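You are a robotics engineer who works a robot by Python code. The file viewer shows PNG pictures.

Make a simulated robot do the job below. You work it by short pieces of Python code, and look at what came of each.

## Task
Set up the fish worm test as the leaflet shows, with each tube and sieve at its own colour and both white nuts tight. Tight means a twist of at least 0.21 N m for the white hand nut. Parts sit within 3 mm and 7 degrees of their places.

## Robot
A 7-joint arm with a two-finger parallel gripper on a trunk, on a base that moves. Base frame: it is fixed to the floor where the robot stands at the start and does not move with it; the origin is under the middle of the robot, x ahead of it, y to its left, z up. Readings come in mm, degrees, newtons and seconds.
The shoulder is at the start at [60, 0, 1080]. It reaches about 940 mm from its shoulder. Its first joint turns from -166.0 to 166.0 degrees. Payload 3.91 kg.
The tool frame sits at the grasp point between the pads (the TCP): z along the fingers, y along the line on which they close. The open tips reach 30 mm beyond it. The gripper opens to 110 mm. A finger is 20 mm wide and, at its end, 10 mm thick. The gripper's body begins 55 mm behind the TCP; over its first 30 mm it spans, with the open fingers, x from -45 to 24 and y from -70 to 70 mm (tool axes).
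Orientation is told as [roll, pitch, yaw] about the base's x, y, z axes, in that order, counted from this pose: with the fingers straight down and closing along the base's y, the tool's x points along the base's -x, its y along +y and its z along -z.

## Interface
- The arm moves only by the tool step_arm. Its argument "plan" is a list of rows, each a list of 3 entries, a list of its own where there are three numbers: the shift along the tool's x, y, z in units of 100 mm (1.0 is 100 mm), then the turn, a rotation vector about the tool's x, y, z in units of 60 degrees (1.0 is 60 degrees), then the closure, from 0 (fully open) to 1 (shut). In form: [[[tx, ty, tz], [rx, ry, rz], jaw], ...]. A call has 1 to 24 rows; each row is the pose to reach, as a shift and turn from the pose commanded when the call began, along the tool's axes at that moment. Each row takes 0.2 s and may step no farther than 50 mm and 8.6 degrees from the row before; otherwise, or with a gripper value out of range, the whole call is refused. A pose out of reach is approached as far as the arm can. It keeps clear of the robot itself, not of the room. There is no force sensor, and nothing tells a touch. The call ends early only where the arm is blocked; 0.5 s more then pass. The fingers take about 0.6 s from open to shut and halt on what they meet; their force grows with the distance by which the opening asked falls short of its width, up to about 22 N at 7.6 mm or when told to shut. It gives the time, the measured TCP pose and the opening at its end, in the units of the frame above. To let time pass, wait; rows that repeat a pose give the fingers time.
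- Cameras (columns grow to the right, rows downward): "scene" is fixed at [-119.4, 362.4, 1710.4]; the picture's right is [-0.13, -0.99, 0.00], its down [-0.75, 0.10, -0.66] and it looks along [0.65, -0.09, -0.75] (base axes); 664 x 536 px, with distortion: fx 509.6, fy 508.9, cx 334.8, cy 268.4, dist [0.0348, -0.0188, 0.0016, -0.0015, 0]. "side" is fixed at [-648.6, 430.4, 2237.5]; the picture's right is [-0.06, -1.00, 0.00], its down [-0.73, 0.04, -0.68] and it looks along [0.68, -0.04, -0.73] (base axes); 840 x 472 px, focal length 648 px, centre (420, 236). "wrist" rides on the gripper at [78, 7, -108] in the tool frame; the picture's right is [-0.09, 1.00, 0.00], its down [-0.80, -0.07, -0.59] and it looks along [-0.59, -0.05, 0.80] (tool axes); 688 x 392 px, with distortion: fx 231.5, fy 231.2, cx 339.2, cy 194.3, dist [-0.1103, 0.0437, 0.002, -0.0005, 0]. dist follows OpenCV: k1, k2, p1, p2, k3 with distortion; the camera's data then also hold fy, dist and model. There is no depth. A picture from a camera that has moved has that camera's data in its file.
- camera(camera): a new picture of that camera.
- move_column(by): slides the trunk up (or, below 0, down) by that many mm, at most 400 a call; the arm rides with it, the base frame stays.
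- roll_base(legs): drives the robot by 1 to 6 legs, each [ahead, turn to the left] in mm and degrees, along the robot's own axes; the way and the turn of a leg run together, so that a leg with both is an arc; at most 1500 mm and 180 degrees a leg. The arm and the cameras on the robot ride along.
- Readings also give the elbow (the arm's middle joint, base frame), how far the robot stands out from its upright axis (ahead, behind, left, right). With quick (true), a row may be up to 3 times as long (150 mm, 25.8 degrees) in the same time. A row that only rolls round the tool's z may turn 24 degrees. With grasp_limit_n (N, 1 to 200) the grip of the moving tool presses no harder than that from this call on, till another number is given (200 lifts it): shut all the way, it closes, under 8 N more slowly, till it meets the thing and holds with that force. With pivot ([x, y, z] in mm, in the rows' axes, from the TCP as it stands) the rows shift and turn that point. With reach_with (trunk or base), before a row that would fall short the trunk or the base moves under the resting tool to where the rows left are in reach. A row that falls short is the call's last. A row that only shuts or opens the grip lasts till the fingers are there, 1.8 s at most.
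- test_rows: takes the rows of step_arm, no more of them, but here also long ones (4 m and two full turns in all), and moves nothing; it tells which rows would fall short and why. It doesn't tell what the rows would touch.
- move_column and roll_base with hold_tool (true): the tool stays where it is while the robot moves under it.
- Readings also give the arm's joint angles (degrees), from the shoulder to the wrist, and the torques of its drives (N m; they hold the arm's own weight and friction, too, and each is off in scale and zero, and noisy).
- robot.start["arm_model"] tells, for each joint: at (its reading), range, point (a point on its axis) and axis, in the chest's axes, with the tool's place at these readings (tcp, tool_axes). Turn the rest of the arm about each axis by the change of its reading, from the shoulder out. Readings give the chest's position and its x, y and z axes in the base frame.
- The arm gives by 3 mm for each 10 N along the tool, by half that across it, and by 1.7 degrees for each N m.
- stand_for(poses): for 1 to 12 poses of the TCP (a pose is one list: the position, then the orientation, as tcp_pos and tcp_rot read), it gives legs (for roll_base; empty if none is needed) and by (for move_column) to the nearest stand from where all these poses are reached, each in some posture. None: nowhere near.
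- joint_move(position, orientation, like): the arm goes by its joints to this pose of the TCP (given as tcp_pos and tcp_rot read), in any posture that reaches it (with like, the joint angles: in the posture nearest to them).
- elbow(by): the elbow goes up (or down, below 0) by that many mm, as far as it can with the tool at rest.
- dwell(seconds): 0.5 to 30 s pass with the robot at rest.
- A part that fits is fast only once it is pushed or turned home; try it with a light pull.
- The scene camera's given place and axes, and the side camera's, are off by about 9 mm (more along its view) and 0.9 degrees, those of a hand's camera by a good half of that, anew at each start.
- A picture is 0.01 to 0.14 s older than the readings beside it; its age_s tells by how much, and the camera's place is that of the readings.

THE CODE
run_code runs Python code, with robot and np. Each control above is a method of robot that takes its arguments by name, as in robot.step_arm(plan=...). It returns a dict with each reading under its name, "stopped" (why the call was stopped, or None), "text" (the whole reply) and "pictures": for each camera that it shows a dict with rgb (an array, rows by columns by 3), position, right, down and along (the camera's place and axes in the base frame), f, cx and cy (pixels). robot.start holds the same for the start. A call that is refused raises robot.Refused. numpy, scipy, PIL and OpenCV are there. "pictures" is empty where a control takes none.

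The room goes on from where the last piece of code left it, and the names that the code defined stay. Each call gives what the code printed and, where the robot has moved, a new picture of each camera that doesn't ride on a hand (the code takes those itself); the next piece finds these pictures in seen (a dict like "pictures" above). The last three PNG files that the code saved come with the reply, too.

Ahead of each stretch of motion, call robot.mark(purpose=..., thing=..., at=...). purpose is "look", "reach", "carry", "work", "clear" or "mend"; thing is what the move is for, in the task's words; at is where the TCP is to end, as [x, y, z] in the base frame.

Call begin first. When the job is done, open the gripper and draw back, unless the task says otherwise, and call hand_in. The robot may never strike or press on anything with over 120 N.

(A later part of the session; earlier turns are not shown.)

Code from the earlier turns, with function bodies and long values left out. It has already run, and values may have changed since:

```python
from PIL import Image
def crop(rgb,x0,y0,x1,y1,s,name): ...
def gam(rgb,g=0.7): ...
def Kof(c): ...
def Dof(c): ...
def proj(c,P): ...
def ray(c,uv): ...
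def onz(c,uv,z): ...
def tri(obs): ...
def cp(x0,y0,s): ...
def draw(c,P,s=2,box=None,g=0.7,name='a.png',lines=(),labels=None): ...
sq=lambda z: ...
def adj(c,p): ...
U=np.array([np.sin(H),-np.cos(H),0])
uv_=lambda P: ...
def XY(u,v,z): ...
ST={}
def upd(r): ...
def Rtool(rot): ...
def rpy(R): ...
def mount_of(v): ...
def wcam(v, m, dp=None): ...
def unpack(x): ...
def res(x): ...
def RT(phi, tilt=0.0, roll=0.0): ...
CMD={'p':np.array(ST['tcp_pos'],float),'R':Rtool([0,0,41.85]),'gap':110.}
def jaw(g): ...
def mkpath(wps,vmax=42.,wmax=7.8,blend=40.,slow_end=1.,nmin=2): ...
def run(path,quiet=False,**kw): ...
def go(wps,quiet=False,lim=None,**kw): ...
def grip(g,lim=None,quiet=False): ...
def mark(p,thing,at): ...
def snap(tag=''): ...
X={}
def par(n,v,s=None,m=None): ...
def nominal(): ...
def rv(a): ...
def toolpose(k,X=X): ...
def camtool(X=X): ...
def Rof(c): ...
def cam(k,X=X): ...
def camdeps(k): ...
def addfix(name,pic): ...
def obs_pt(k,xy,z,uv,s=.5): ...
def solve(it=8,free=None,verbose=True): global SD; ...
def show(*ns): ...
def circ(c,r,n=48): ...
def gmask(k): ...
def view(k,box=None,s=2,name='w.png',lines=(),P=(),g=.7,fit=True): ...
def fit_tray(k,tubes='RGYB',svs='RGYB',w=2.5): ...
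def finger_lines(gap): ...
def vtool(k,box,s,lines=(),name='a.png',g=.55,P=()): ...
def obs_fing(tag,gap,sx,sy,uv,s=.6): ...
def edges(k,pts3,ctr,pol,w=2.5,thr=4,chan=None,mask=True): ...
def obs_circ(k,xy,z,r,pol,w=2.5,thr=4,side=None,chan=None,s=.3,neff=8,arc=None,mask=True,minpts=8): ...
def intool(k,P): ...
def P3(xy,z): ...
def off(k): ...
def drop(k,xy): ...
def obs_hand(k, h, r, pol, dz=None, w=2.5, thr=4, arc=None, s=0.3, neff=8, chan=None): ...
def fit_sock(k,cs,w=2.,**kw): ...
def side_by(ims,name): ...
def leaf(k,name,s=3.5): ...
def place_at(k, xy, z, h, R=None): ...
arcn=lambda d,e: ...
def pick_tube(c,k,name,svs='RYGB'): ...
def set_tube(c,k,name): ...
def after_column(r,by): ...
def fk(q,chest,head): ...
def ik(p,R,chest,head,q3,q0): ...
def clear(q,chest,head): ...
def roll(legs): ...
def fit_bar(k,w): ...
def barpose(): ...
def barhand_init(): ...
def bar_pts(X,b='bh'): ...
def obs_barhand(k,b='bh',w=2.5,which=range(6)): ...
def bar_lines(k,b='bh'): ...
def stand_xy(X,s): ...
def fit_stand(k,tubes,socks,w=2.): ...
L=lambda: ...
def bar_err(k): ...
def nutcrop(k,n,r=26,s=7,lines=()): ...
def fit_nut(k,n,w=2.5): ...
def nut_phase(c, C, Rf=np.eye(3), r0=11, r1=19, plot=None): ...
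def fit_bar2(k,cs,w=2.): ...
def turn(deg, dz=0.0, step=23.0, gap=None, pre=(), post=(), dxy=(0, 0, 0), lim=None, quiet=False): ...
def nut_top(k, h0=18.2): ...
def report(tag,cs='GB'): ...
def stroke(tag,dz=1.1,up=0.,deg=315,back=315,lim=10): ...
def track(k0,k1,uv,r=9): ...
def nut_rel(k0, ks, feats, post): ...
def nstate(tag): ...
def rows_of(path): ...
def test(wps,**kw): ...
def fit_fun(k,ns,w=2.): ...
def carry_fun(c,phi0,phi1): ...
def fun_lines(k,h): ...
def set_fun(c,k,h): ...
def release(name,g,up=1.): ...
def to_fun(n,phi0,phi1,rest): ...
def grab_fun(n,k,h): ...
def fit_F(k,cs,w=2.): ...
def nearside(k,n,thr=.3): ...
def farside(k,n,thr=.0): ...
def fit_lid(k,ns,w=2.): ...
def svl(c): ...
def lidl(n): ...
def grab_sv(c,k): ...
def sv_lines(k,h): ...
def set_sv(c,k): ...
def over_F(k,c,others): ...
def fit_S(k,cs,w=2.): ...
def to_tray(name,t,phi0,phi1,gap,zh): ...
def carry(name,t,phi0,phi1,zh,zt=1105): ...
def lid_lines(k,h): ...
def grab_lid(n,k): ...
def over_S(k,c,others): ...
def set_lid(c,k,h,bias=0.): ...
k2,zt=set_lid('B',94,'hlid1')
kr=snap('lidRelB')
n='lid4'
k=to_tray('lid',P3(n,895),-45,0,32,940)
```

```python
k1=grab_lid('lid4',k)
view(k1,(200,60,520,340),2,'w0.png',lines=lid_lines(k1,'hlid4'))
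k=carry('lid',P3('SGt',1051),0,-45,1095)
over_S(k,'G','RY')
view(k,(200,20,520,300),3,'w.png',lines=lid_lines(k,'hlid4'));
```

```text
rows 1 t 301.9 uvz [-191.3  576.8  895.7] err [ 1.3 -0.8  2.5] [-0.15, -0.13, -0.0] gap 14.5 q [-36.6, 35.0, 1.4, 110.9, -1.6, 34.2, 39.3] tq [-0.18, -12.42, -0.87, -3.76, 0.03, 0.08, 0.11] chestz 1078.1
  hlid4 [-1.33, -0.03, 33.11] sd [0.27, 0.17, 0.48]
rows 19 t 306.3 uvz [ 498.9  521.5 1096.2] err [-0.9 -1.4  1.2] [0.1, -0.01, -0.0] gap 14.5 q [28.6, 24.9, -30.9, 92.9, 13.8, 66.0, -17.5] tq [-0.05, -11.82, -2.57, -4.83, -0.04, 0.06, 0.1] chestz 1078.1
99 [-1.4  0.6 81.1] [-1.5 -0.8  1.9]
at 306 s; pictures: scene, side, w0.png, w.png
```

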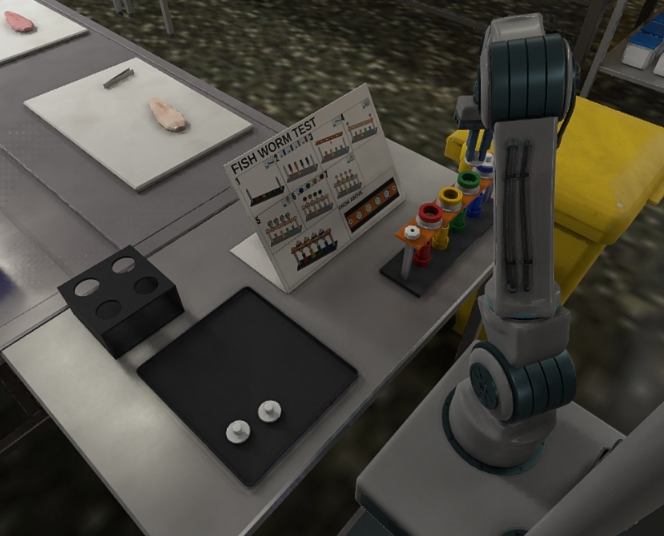

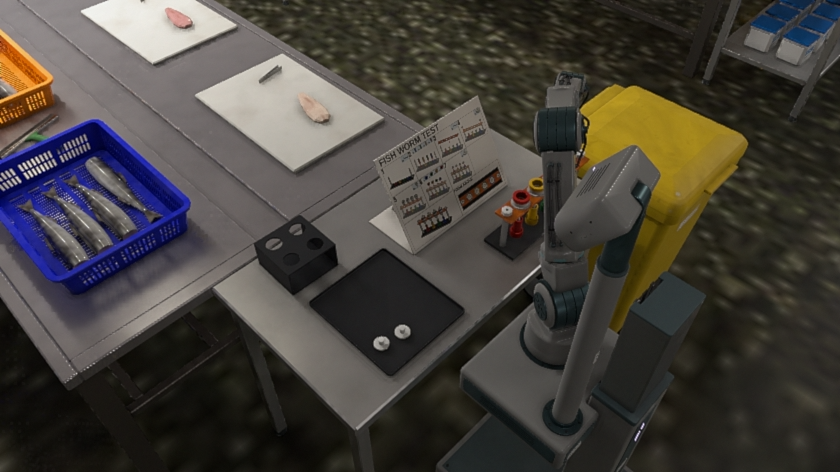

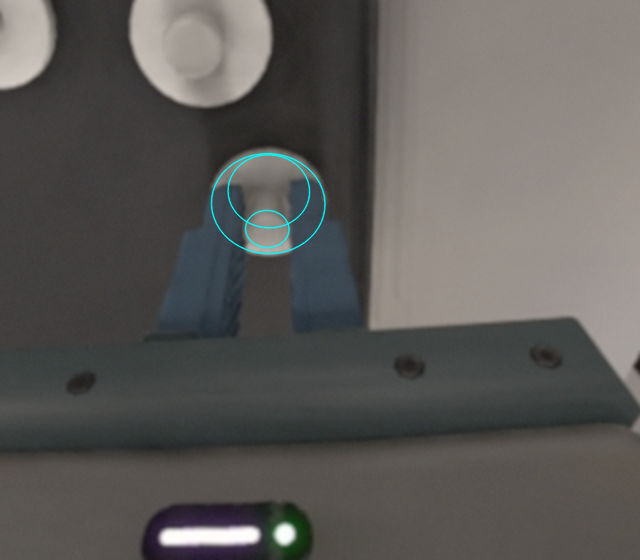

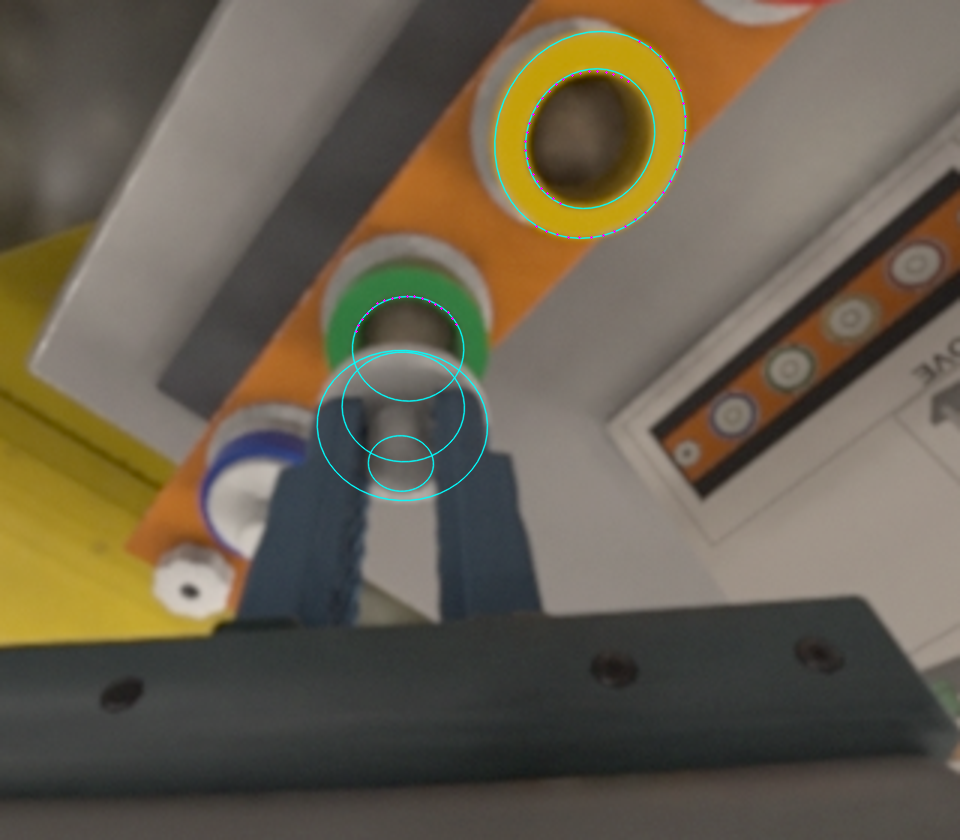

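```python
k2,zt=set_lid('G',k,'hlid4',.3)
print(intool(k2,P3('SGt','zS')),X['hlid4'])
view(k2,(200,60,520,340),3,'w.png',lines=lid_lines(k2,'hlid4'));
```

```text
rows 5 t 307.7 uvz [ 499.3  523.6 1051.7] err [-0.4  0.   1.4] [0.1, -0.01, -0.0] gap 14.5 q [29.3, 27.6, -29.7, 96.7, 15.6, 59.8, -18.8] tq [0.68, -11.39, -2.59, -4.31, 0.06, 0.02, -0.04] chestz 1078.1
lid top 1018.8 [-0.4 -0.1  1.6] [ 723.3  -24.8 1050.3]
[-0.1 -0.6 36.1] [-1.3 -0.  33.1]
at 308 s; pictures: scene, side, w.png
```

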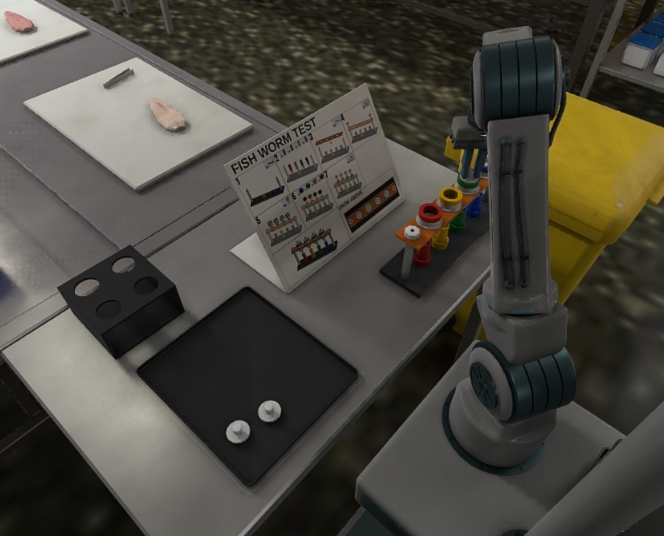

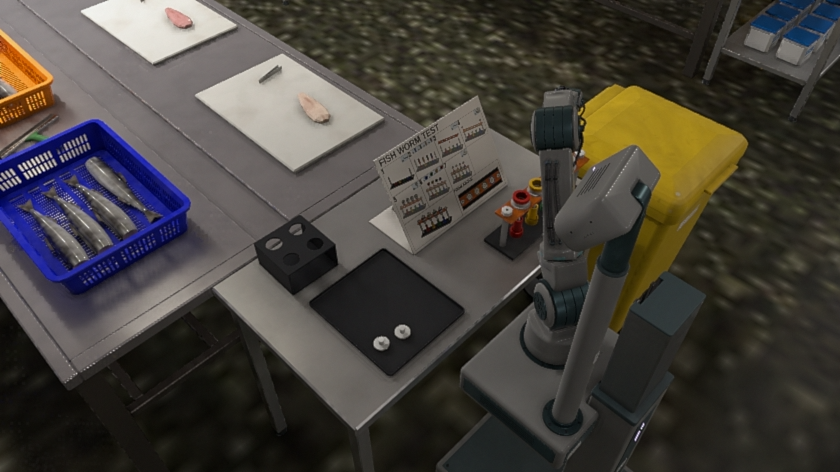

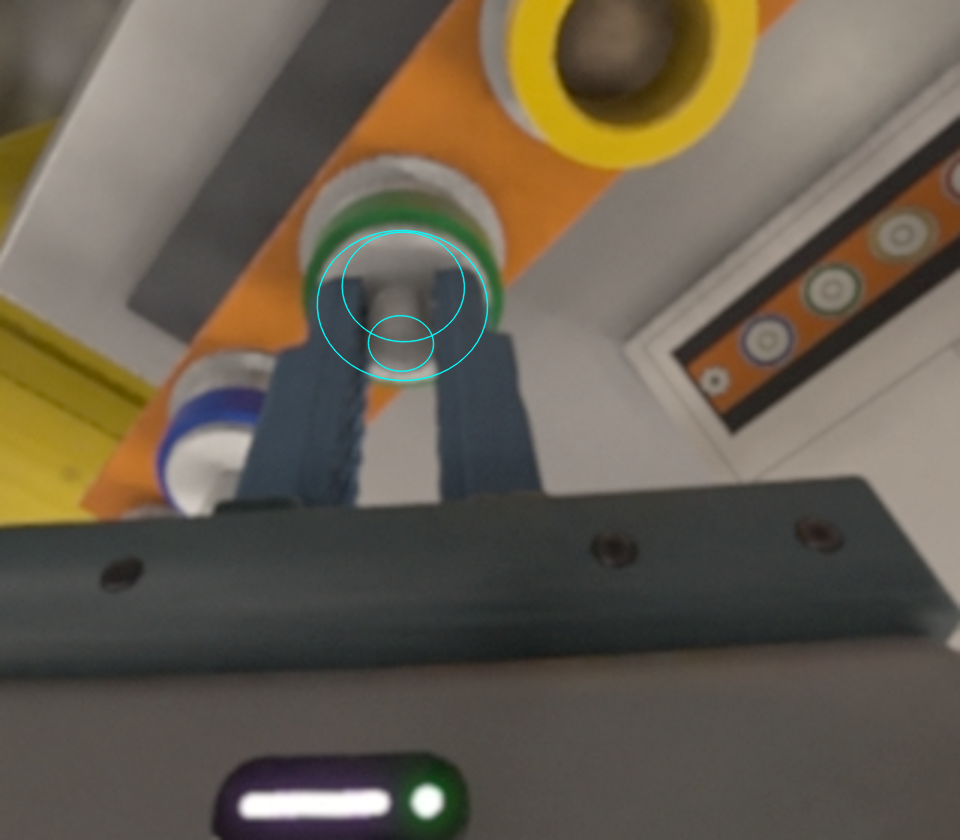

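```python
release('lid',30,.5)
kr=snap('lidRelG'); nominal()
view(kr,(200,60,520,340),2,'w0.png',lines=[circ(P3('SGt',1018.8),19.8),circ(P3('SGt',1033.8),7)])
n='lid3'
k=to_tray('lid',P3(n,895),-45,0,32,940)
for w in (3,1.5): fit_lid(k,[n],w); solve(free=['v%d'%k,n],verbose=False)
print(k,intool(k,P3(n,'zld')),off(k))
view(k,(200,60,520,340),2,'w.png');
```

```text
rows 18 t 312.5 uvz [-178.3  520.2  941.8] err [ 0.3 -0.7  1.8] [-0.3, -0.27, -0.1] gap 31.2 q [-38.4, 24.4, 3.0, 120.4, -2.5, 35.4, 43.5] tq [0.33, -11.24, -0.33, -3.44, 0.13, -0.01, 0.01] chestz 1078.3
102 [-0.6 -0.2 78.3] [-0.7 -0.1  1. ]
at 313 s; pictures: scene, side, w0.png, w.png
```

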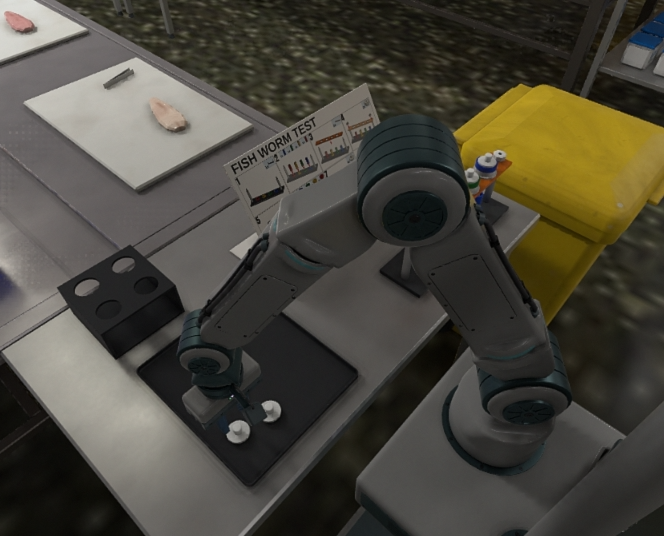

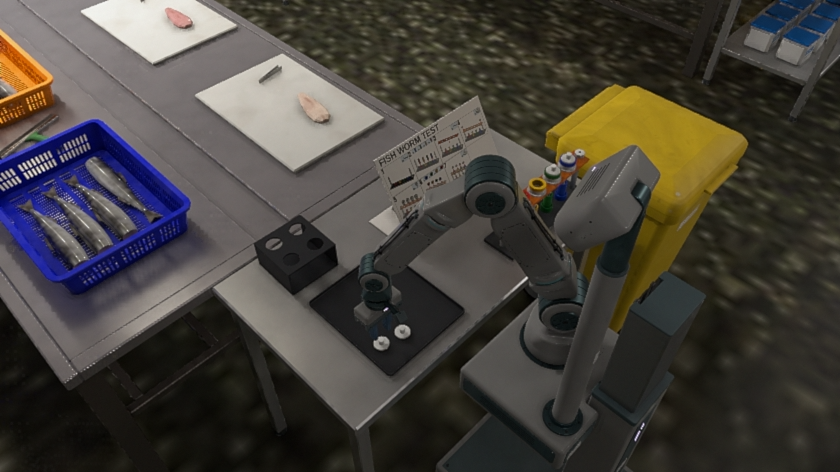

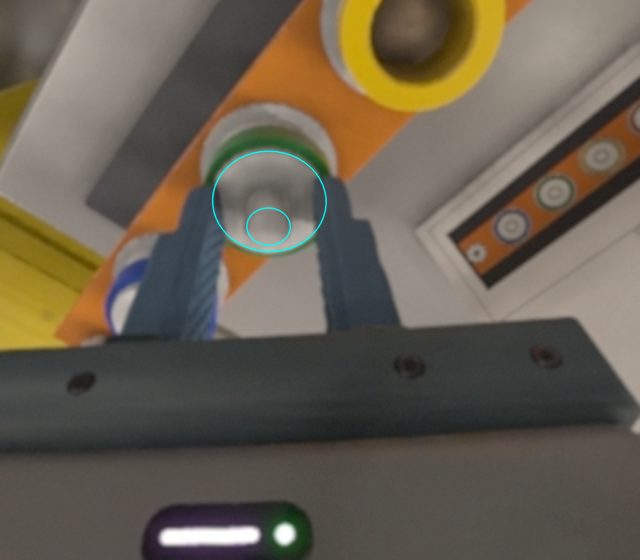

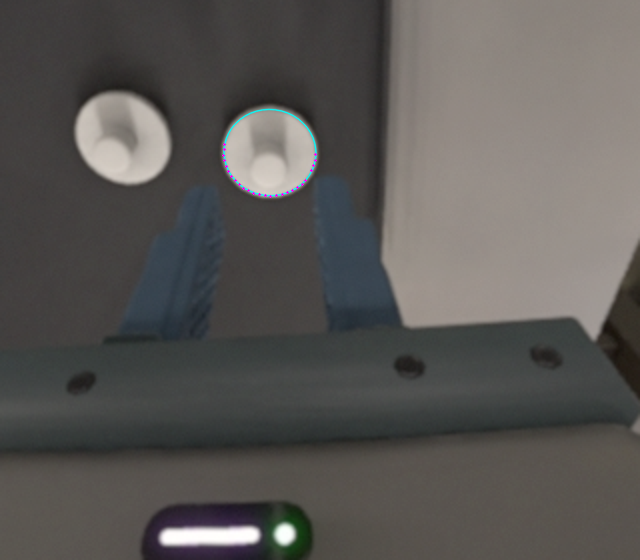

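```python
k1=grab_lid('lid3',k)
view(k1,(200,60,520,340),2,'w0.png',lines=lid_lines(k1,'hlid3'))
k=carry('lid',P3('SYt',1051),0,-45,1095)
over_S(k,'Y','R')
view(k,(200,20,520,300),3,'w.png',lines=lid_lines(k,'hlid3'));
```

```text
rows 1 t 314.3 uvz [-177.1  520.1  895.6] err [ 1.1 -1.5  1.6] [-0.16, -0.27, -0.1] gap 14.5 q [-38.7, 30.0, 2.5, 121.4, -3.0, 28.7, 43.9] tq [-0.07, -11.66, -0.58, -3.02, 0.04, 0.15, 0.06] chestz 1078.3
  hlid3 [-1.0, -0.09, 32.92] sd [0.27, 0.17, 0.48]
rows 18 t 318.5 uvz [ 425.6  520.3 1097.1] err [-1.6 -1.2  2.1] [-0.31, -0.08, 0.1] gap 14.5 q [19.8, 16.5, -31.2, 104.4, 9.4, 61.5, -9.2] tq [-0.23, -9.75, -2.11, -4.82, -0.04, 0.04, 0.08] chestz 1078.3
104 [-1.4  0.1 81.4] [-1.4  0.2  2.1]
at 319 s; pictures: scene, side, w0.png, w.png
```

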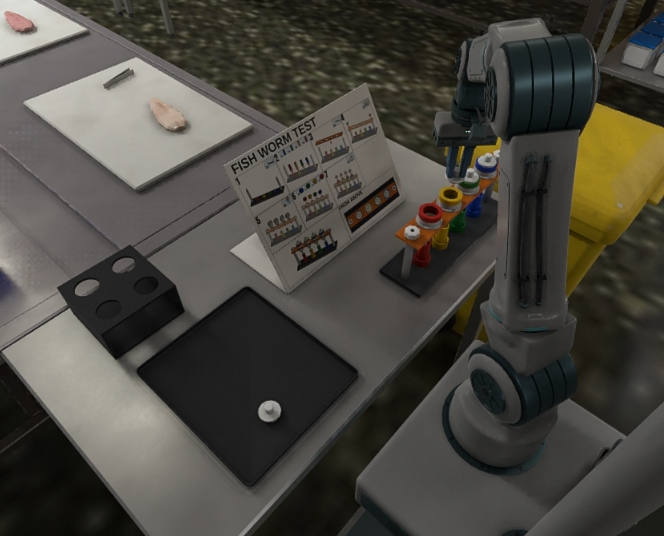

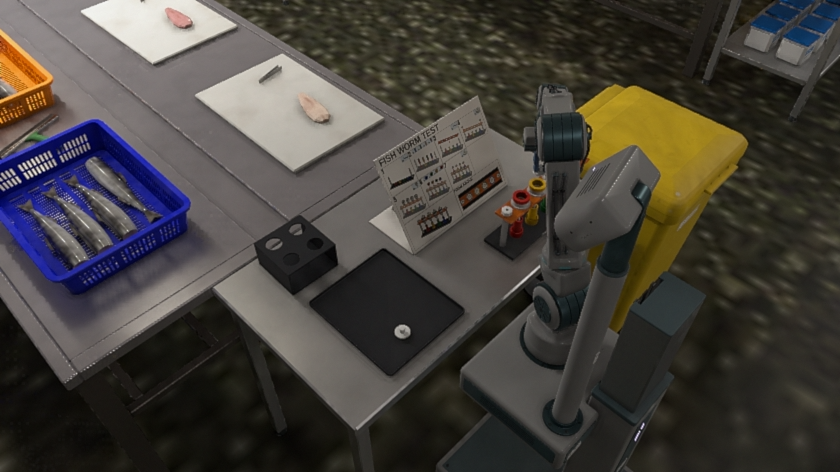

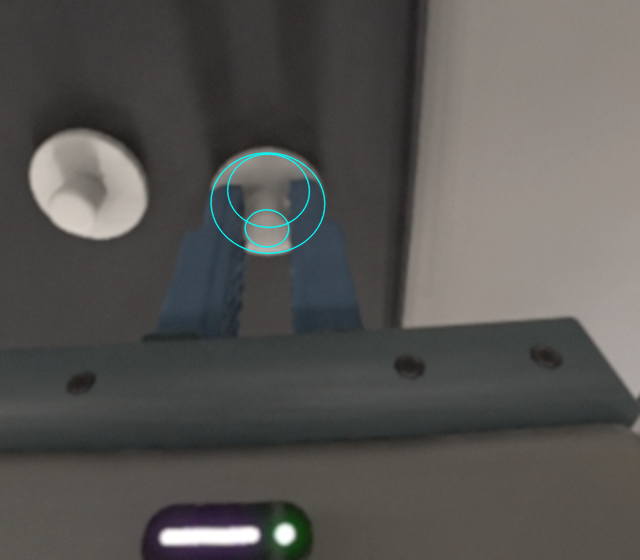

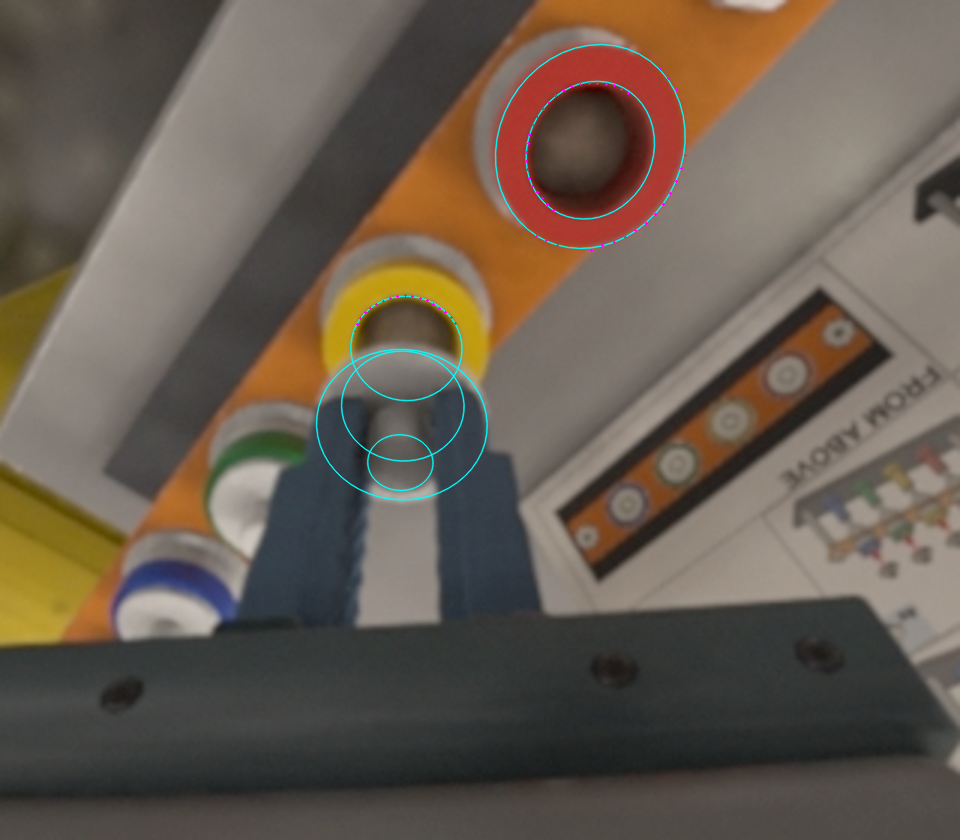

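```python
k2,zt=set_lid('Y',k,'hlid3',.5)
print(intool(k2,P3('SYt','zS')),X['hlid3'])
view(k2,(200,60,520,340),3,'w.png',lines=lid_lines(k2,'hlid3'));
```

```text
rows 5 t 319.8 uvz [ 428.8  521.4 1051. ] err [ 0.8 -0.4  1.2] [-0.21, -0.09, 0.1] gap 14.5 q [21.1, 19.9, -30.1, 108.0, 11.8, 55.0, -11.3] tq [0.42, -9.3, -1.9, -4.19, 0.08, -0.08, 0.01] chestz 1078.4
lid top 1018.63 [-0.1 -1.2  1.7] [ 674.4   27.6 1049.8]
[ 0.7  1.6 35.8] [-1.  -0.1 32.9]
at 320 s; pictures: scene, side, w.png
```

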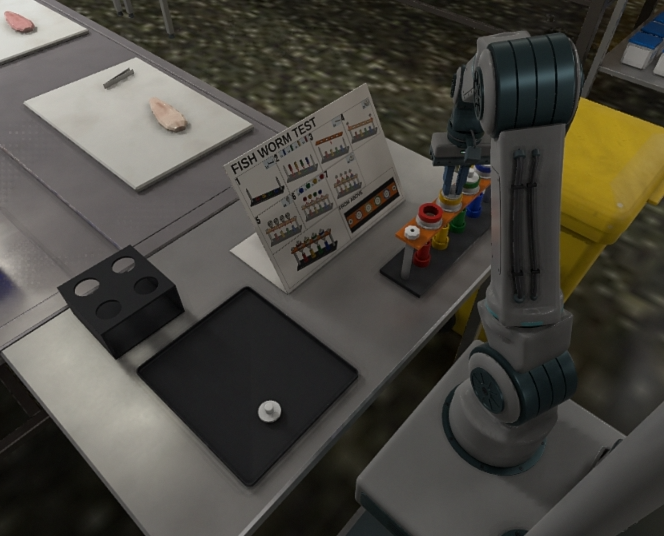

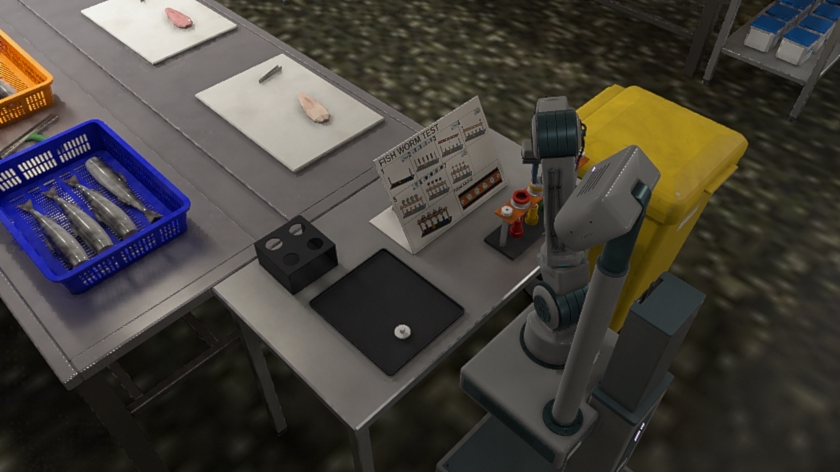

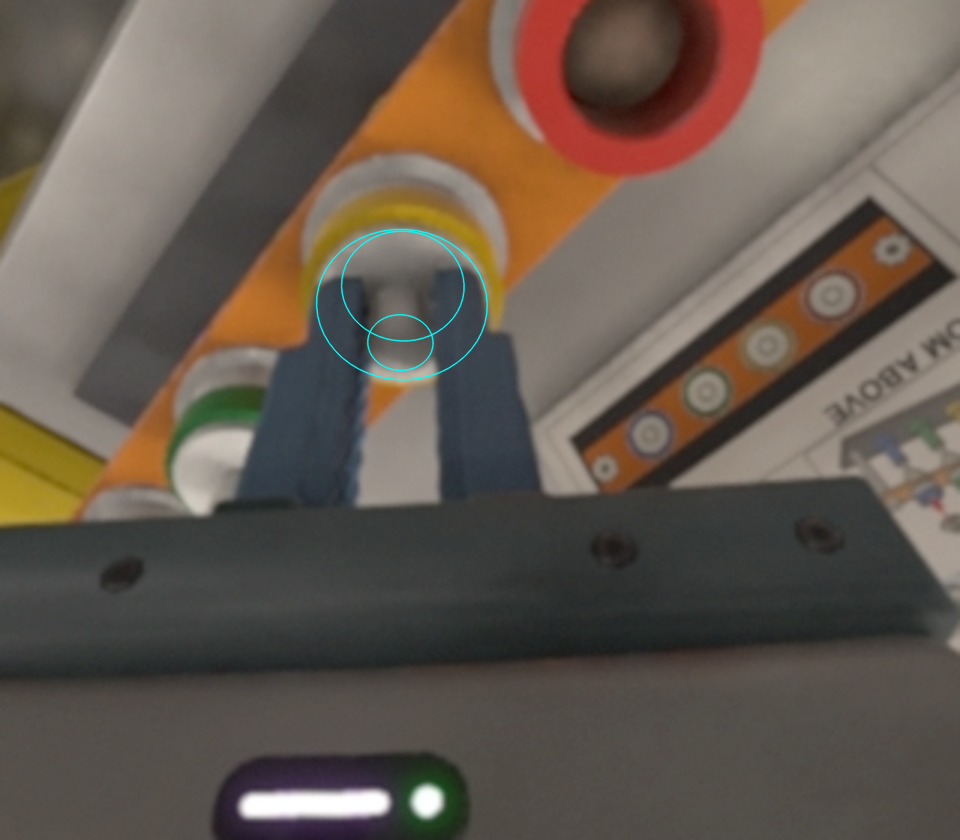

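```python
release('lid',30,.5)
kr=snap('lidRelY'); nominal()
view(kr,(200,60,520,340),2,'w0.png',lines=[circ(P3('SYt',1018.8),19.8),circ(P3('SYt',1033.8),7)])
n='lid2'
k=to_tray('lid',P3(n,895),-45,0,32,940)
for w in (3,1.5): fit_lid(k,[n],w); solve(free=['v%d'%k,n],verbose=False)
print(k,intool(k,P3(n,'zld')),off(k))
view(k,(200,60,520,340),2,'w.png');
```

```text
rows 16 t 324.3 uvz [-115.7  505.7  942. ] err [ 0.9 -3.1  2. ] [0.2, -0.22, -0.2] gap 31.2 q [-33.9, 19.1, 1.5, 129.6, -1.2, 31.1, 36.7] tq [0.5, -9.03, -0.55, -3.4, 0.13, 0.0, -0.03] chestz 1077.6
107 [-1.9 -0.8 78.8] [-2.2 -1.1  1.5]
at 324 s; pictures: scene, side, w0.png, w.png
```

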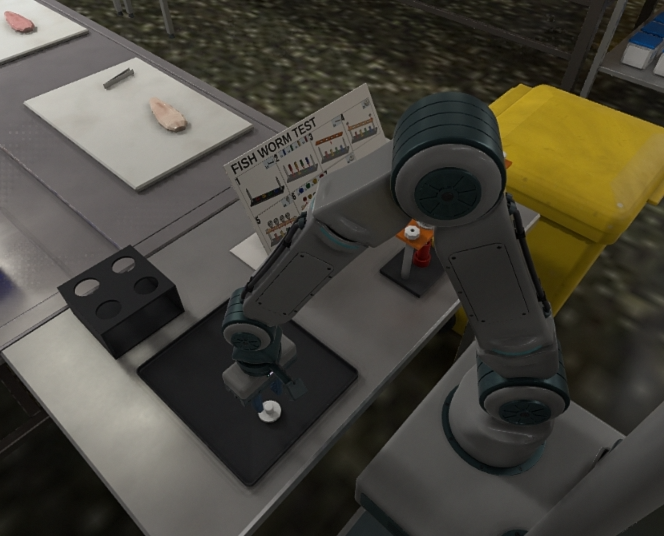

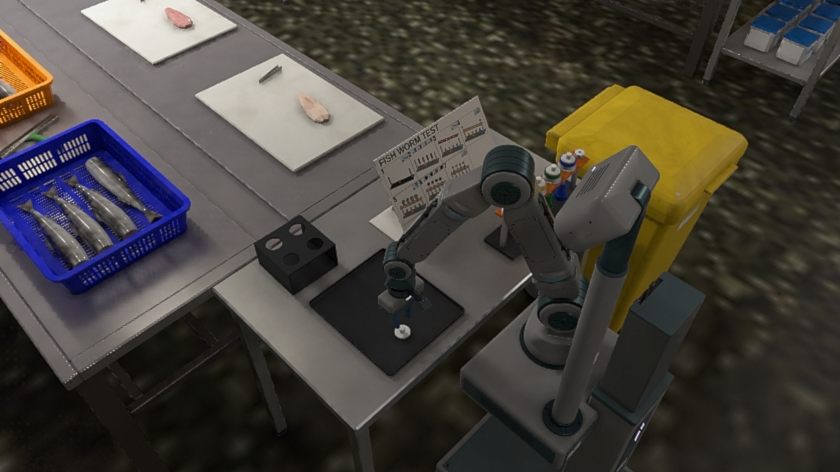

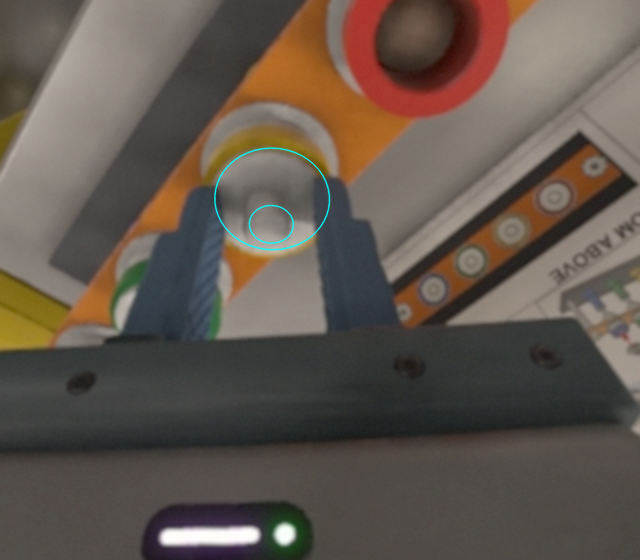

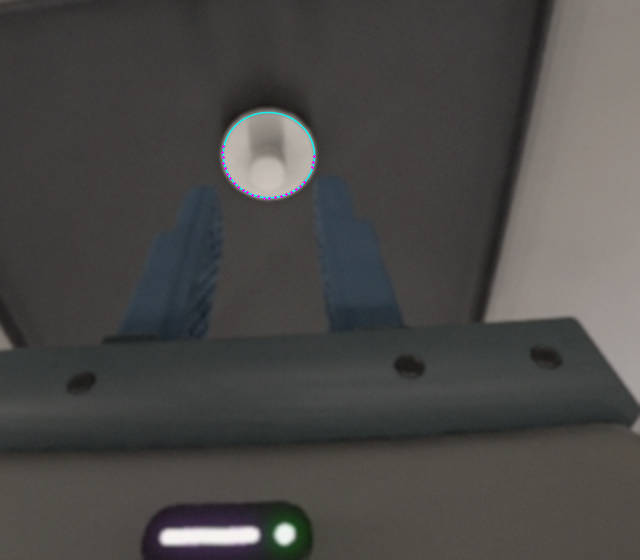

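```python
k1=grab_lid('lid2',k)
view(k1,(200,60,520,340),2,'w0.png',lines=lid_lines(k1,'hlid2'))
k=carry('lid',P3('SRt',1051),0,-15,1095)
for w in (3,1.5):
    obs_circ(k,'nutL','znL','rnh',1,w,neff=4)
over_S(k,'R','')
view(k,(200,20,520,300),3,'w.png',lines=lid_lines(k,'hlid2'));
```

```text
rows 1 t 325.8 uvz [-114.9  509.6  896. ] err [ 0.9 -1.4  2.5] [0.07, -0.07, -0.1] gap 14.3 q [-33.6, 25.8, 1.2, 130.3, -1.5, 23.9, 36.4] tq [0.2, -9.0, -0.43, -2.14, 0.14, -0.1, 0.02] chestz 1077.6
  hlid2 [-0.1, -0.05, 32.82] sd [0.27, 0.17, 0.48]
rows 15 t 329.3 uvz [ 356.9  522.  1095.2] err [ 0.8 -0.4  0.2] [-0.09, -0.04, -0.2] gap 14.3 q [13.9, 9.0, -27.4, 113.1, 4.6, 58.9, -27.9] tq [0.12, -7.97, -1.28, -4.59, -0.04, -0.03, 0.06] chestz 1077.6
109 [-0.1  0.3 80.1] [-0.  -0.3  0.9]
at 329 s; pictures: scene, side, w0.png, w.png
```

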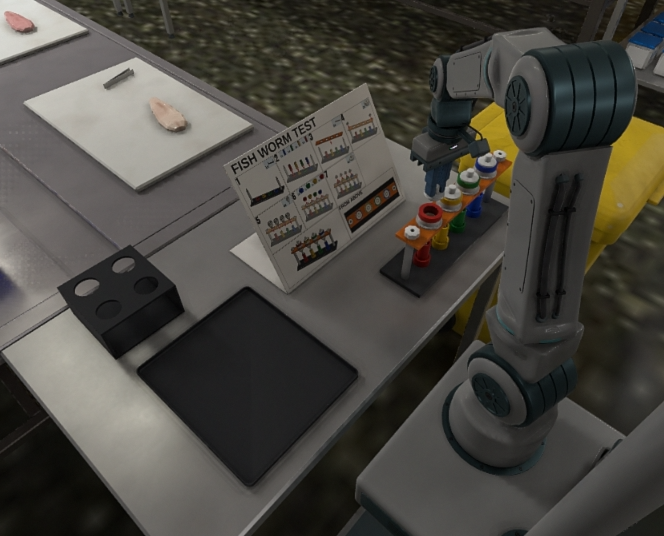

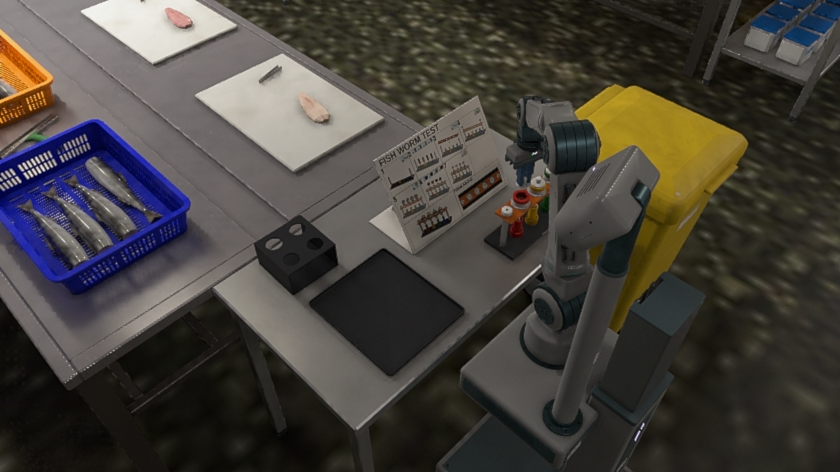

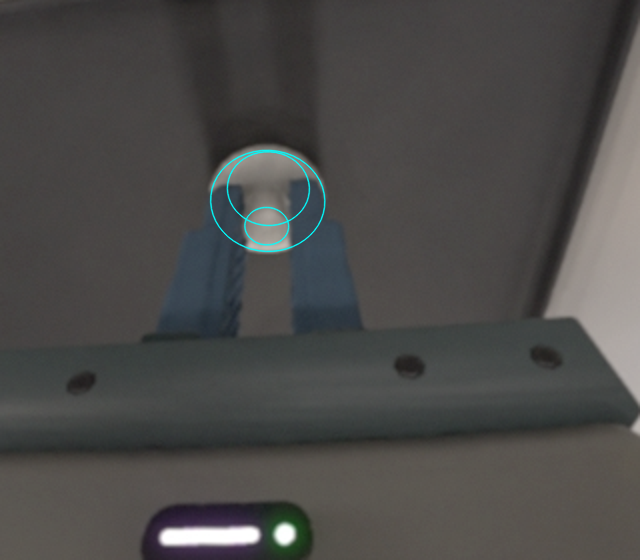

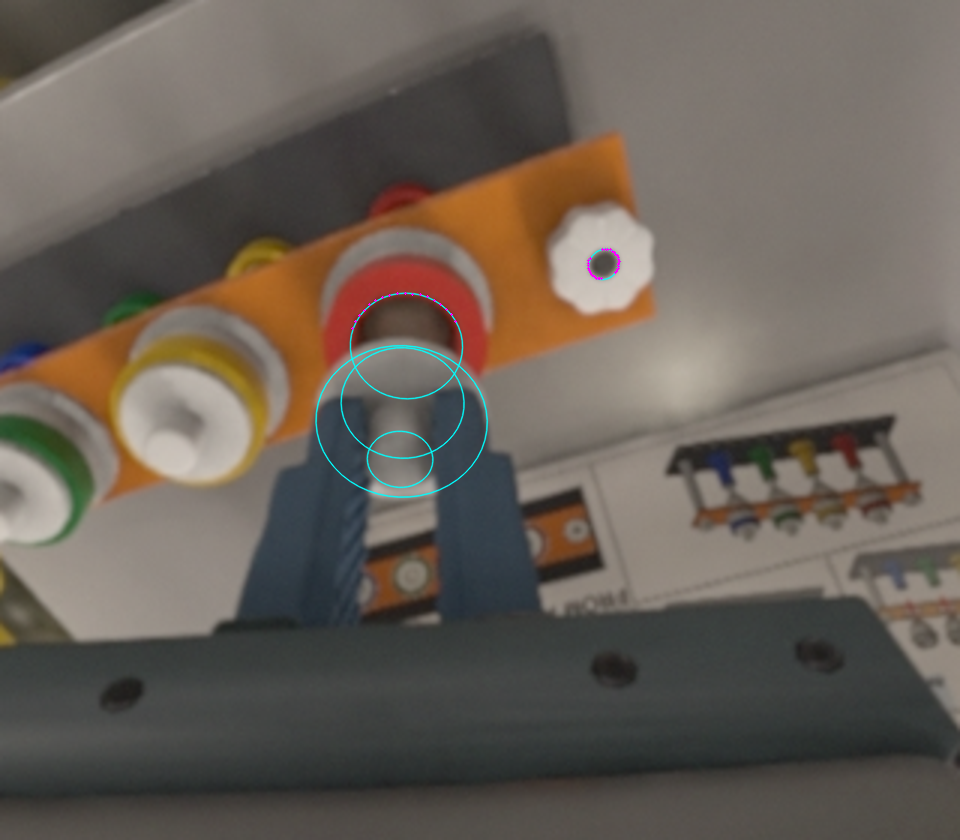

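```python
k2,zt=set_lid('R',k,'hlid2',.3)
print(intool(k2,P3('SRt','zS')),X['hlid2'])
view(k2,(200,60,520,340),3,'w.png',lines=lid_lines(k2,'hlid2'));
```

```text
rows 5 t 330.5 uvz [ 357.   522.5 1050.4] err [ 0.8 -0.  -0.6] [-0.18, -0.09, -0.2] gap 14.3 q [14.9, 12.6, -26.8, 116.9, 6.9, 51.9, -29.9] tq [0.1, -8.92, -1.5, -4.38, 0.04, 0.14, 0.03] chestz 1077.6
lid top 1018.38 [-1.  -1.   0.2] [ 627.1   81.6 1051. ]
[-1.3  0.5 35.4] [-0.1 -0.1 32.8]
at 331 s; pictures: scene, side, w.png
```

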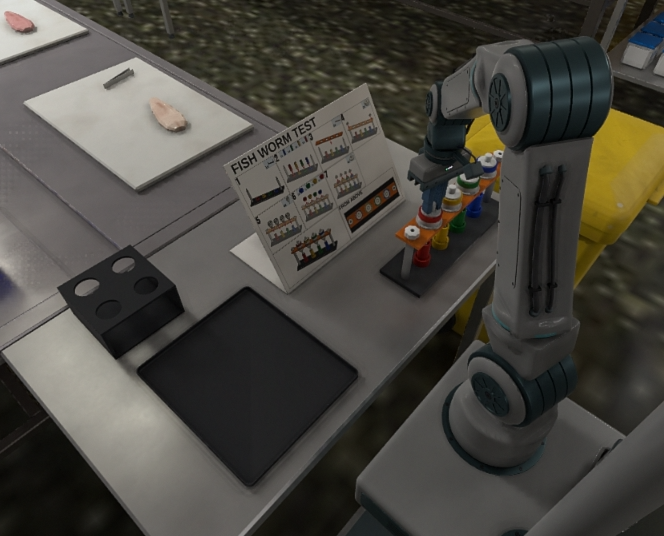

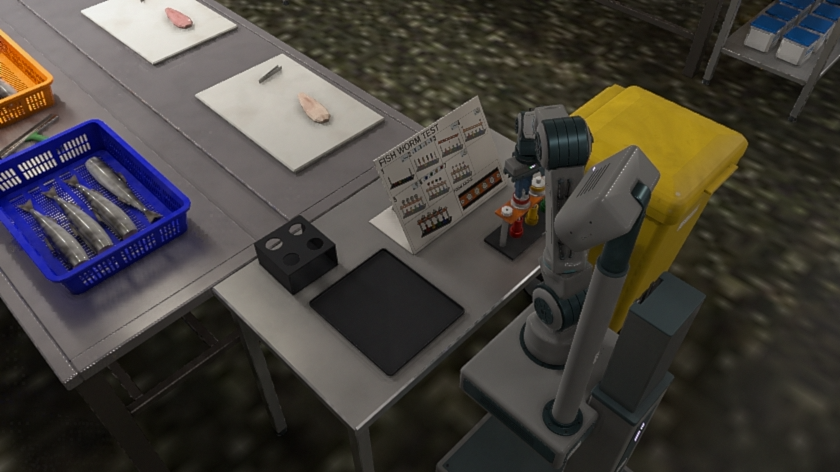

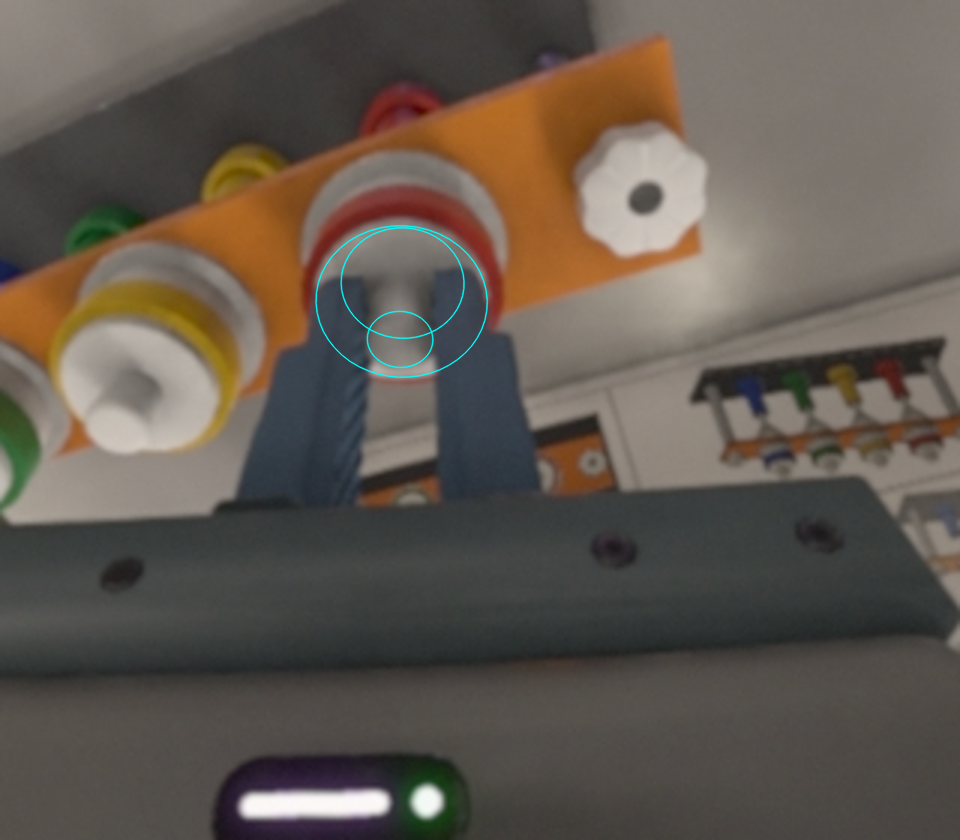

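```python
release('lid',30,.5)
p0=CMD['p'].copy(); end=XY(385,505,1190)
mark('clear','lid',end)
wps=[(np.r_[p0[:2],1105],None),(end,RT(-10),110)]
test(wps); go(wps,blend=25,vmax=36)
kf=snap('final'); nominal()
view(kf,None,2,'w.png',fit=False,g=.8);
im=seen['scene']['rgb'] if False else robot.camera(camera='scene')['pictures']['scene']['rgb']
Image.fromarray(im[120:310,360:550]).resize((950,950),Image.LANCZOS).save('s.png')
```

```text
rows 5 t 332.9 uvz [ 384.9  505.7 1191.3] err [-0.1  0.7  1.3] [-0.09, -0.05, -0.1] gap 109.5 q [17.0, 5.3, -28.5, 100.9, 2.6, 74.3, -35.9] tq [0.05, -7.14, -1.24, -5.24, -0.02, 0.01, 0.14] chestz 1077.6
at 333 s; pictures: scene, side, w.png, s.png
```

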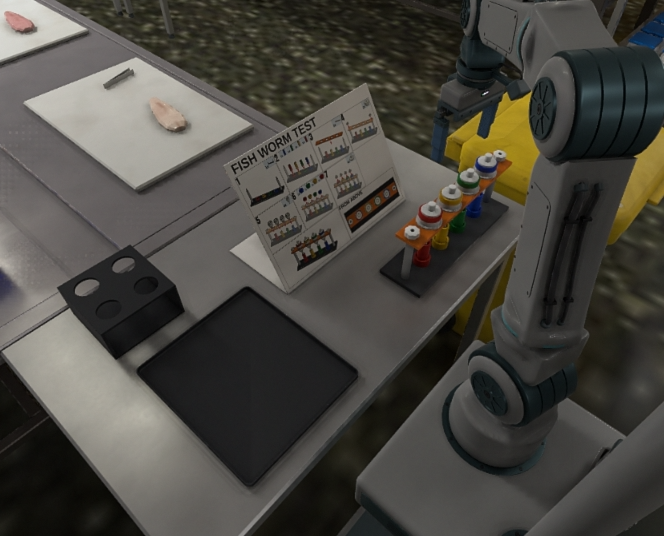

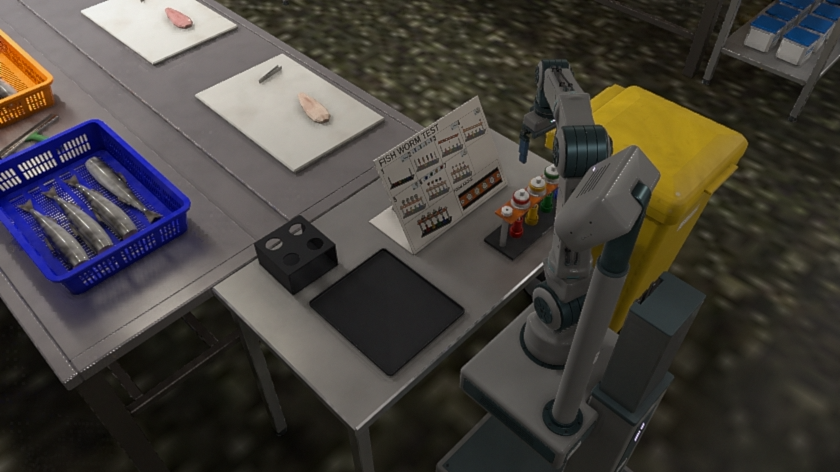

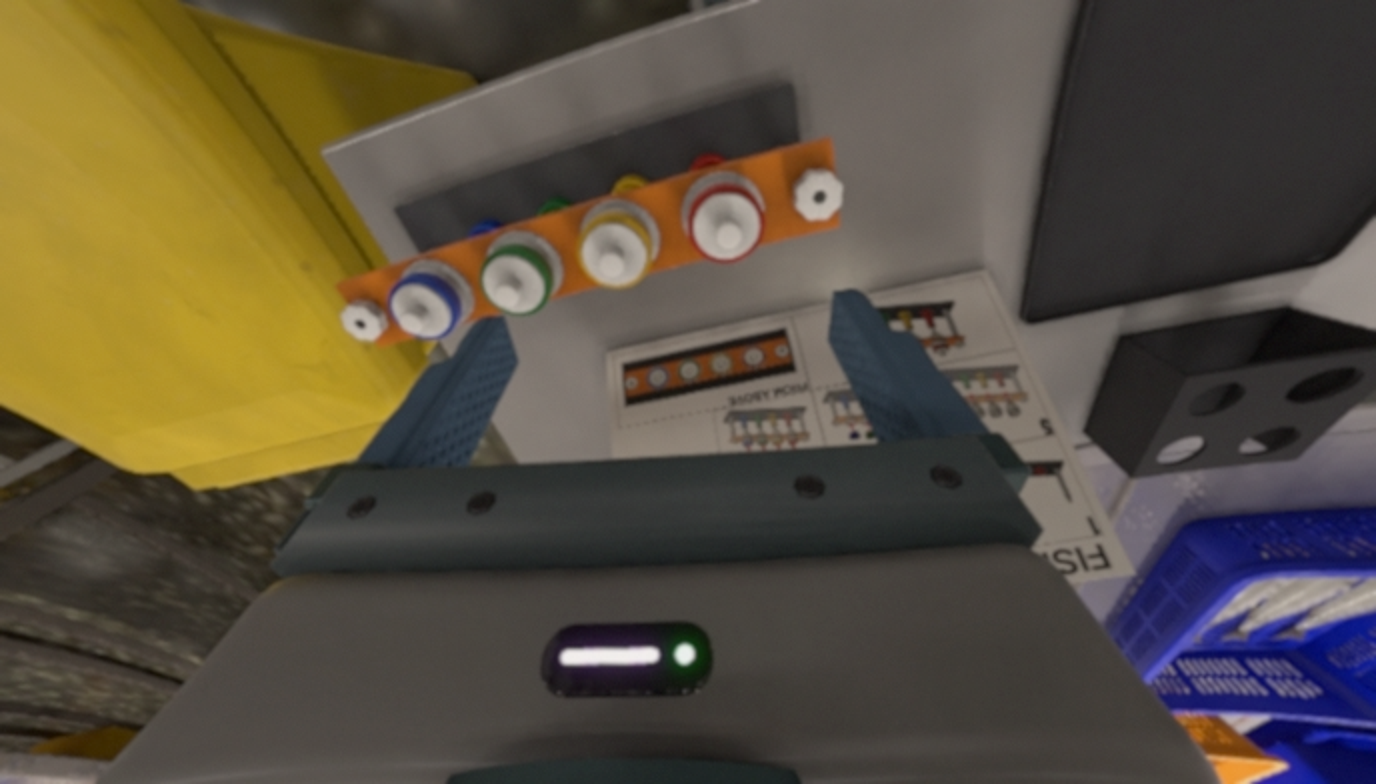

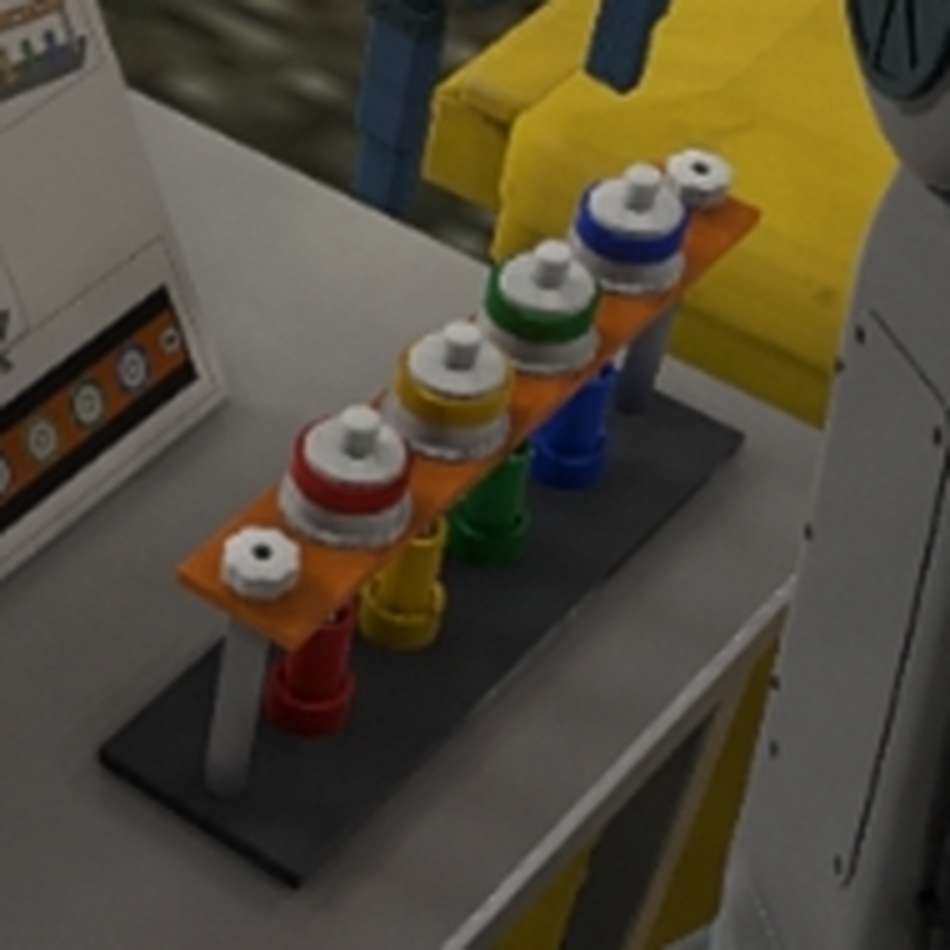

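```python
nom={'R':(357.4,521.7),'Y':(429.4,522.3),'G':(501.4,522.9),'B':(573.4,523.5)}
for w in (2,1.5):
    for n_,z_ in (('nutL','znL'),('nutR','znR')):
        try: obs_circ(kf,n_,z_,'rnh',1,w,neff=4)
        except Exception as e: print(n_,e)
    solve(free=['v%d'%kf],verbose=False)
print(off(kf))
L=[]
for c,(u,v) in nom.items():
    L+=[circ(XY(u,v,1018.8),19.8),circ(XY(u,v,1033.8),7)]
view(kf,(160,60,440,190),5,'w.png',lines=L,fit=True,g=.9)
par('zLf',[1018.8],[.01])
for c,(u,v) in nom.items():
    par('L'+c,XY(u,v,0)[:2],[10,10])
    for w in (2,1.5):
        obs_circ(kf,'L'+c,'zLf','rld',-1,w,arc=farside(kf,'L'+c,-.2),chan={'R':[0,0,1],'Y':[0,0,1],'G':[1,0,0],'B':[1,0,0]}[c]); solve(free=['L'+c],verbose=False)
    print(c,np.round(np.array(uv_(np.r_[X['L'+c],0]))[:2]-[u,v],2))
im=robot.camera(camera='scene')['pictures']['scene']['rgb']
Image.fromarray(im[75:305,215:535]).resize((1440,1035),Image.LANCZOS).save('s.png')
```

```text
nutR 'nutR'
nutR 'nutR'
[ 0.3 -0.3  1.5]
R [-1.1 -0.2]
Y [-1.1 -1.3]
G [-1.9 -0.5]
B [-0.9 -1. ]
at 333 s; pictures: w.png, s.png
```

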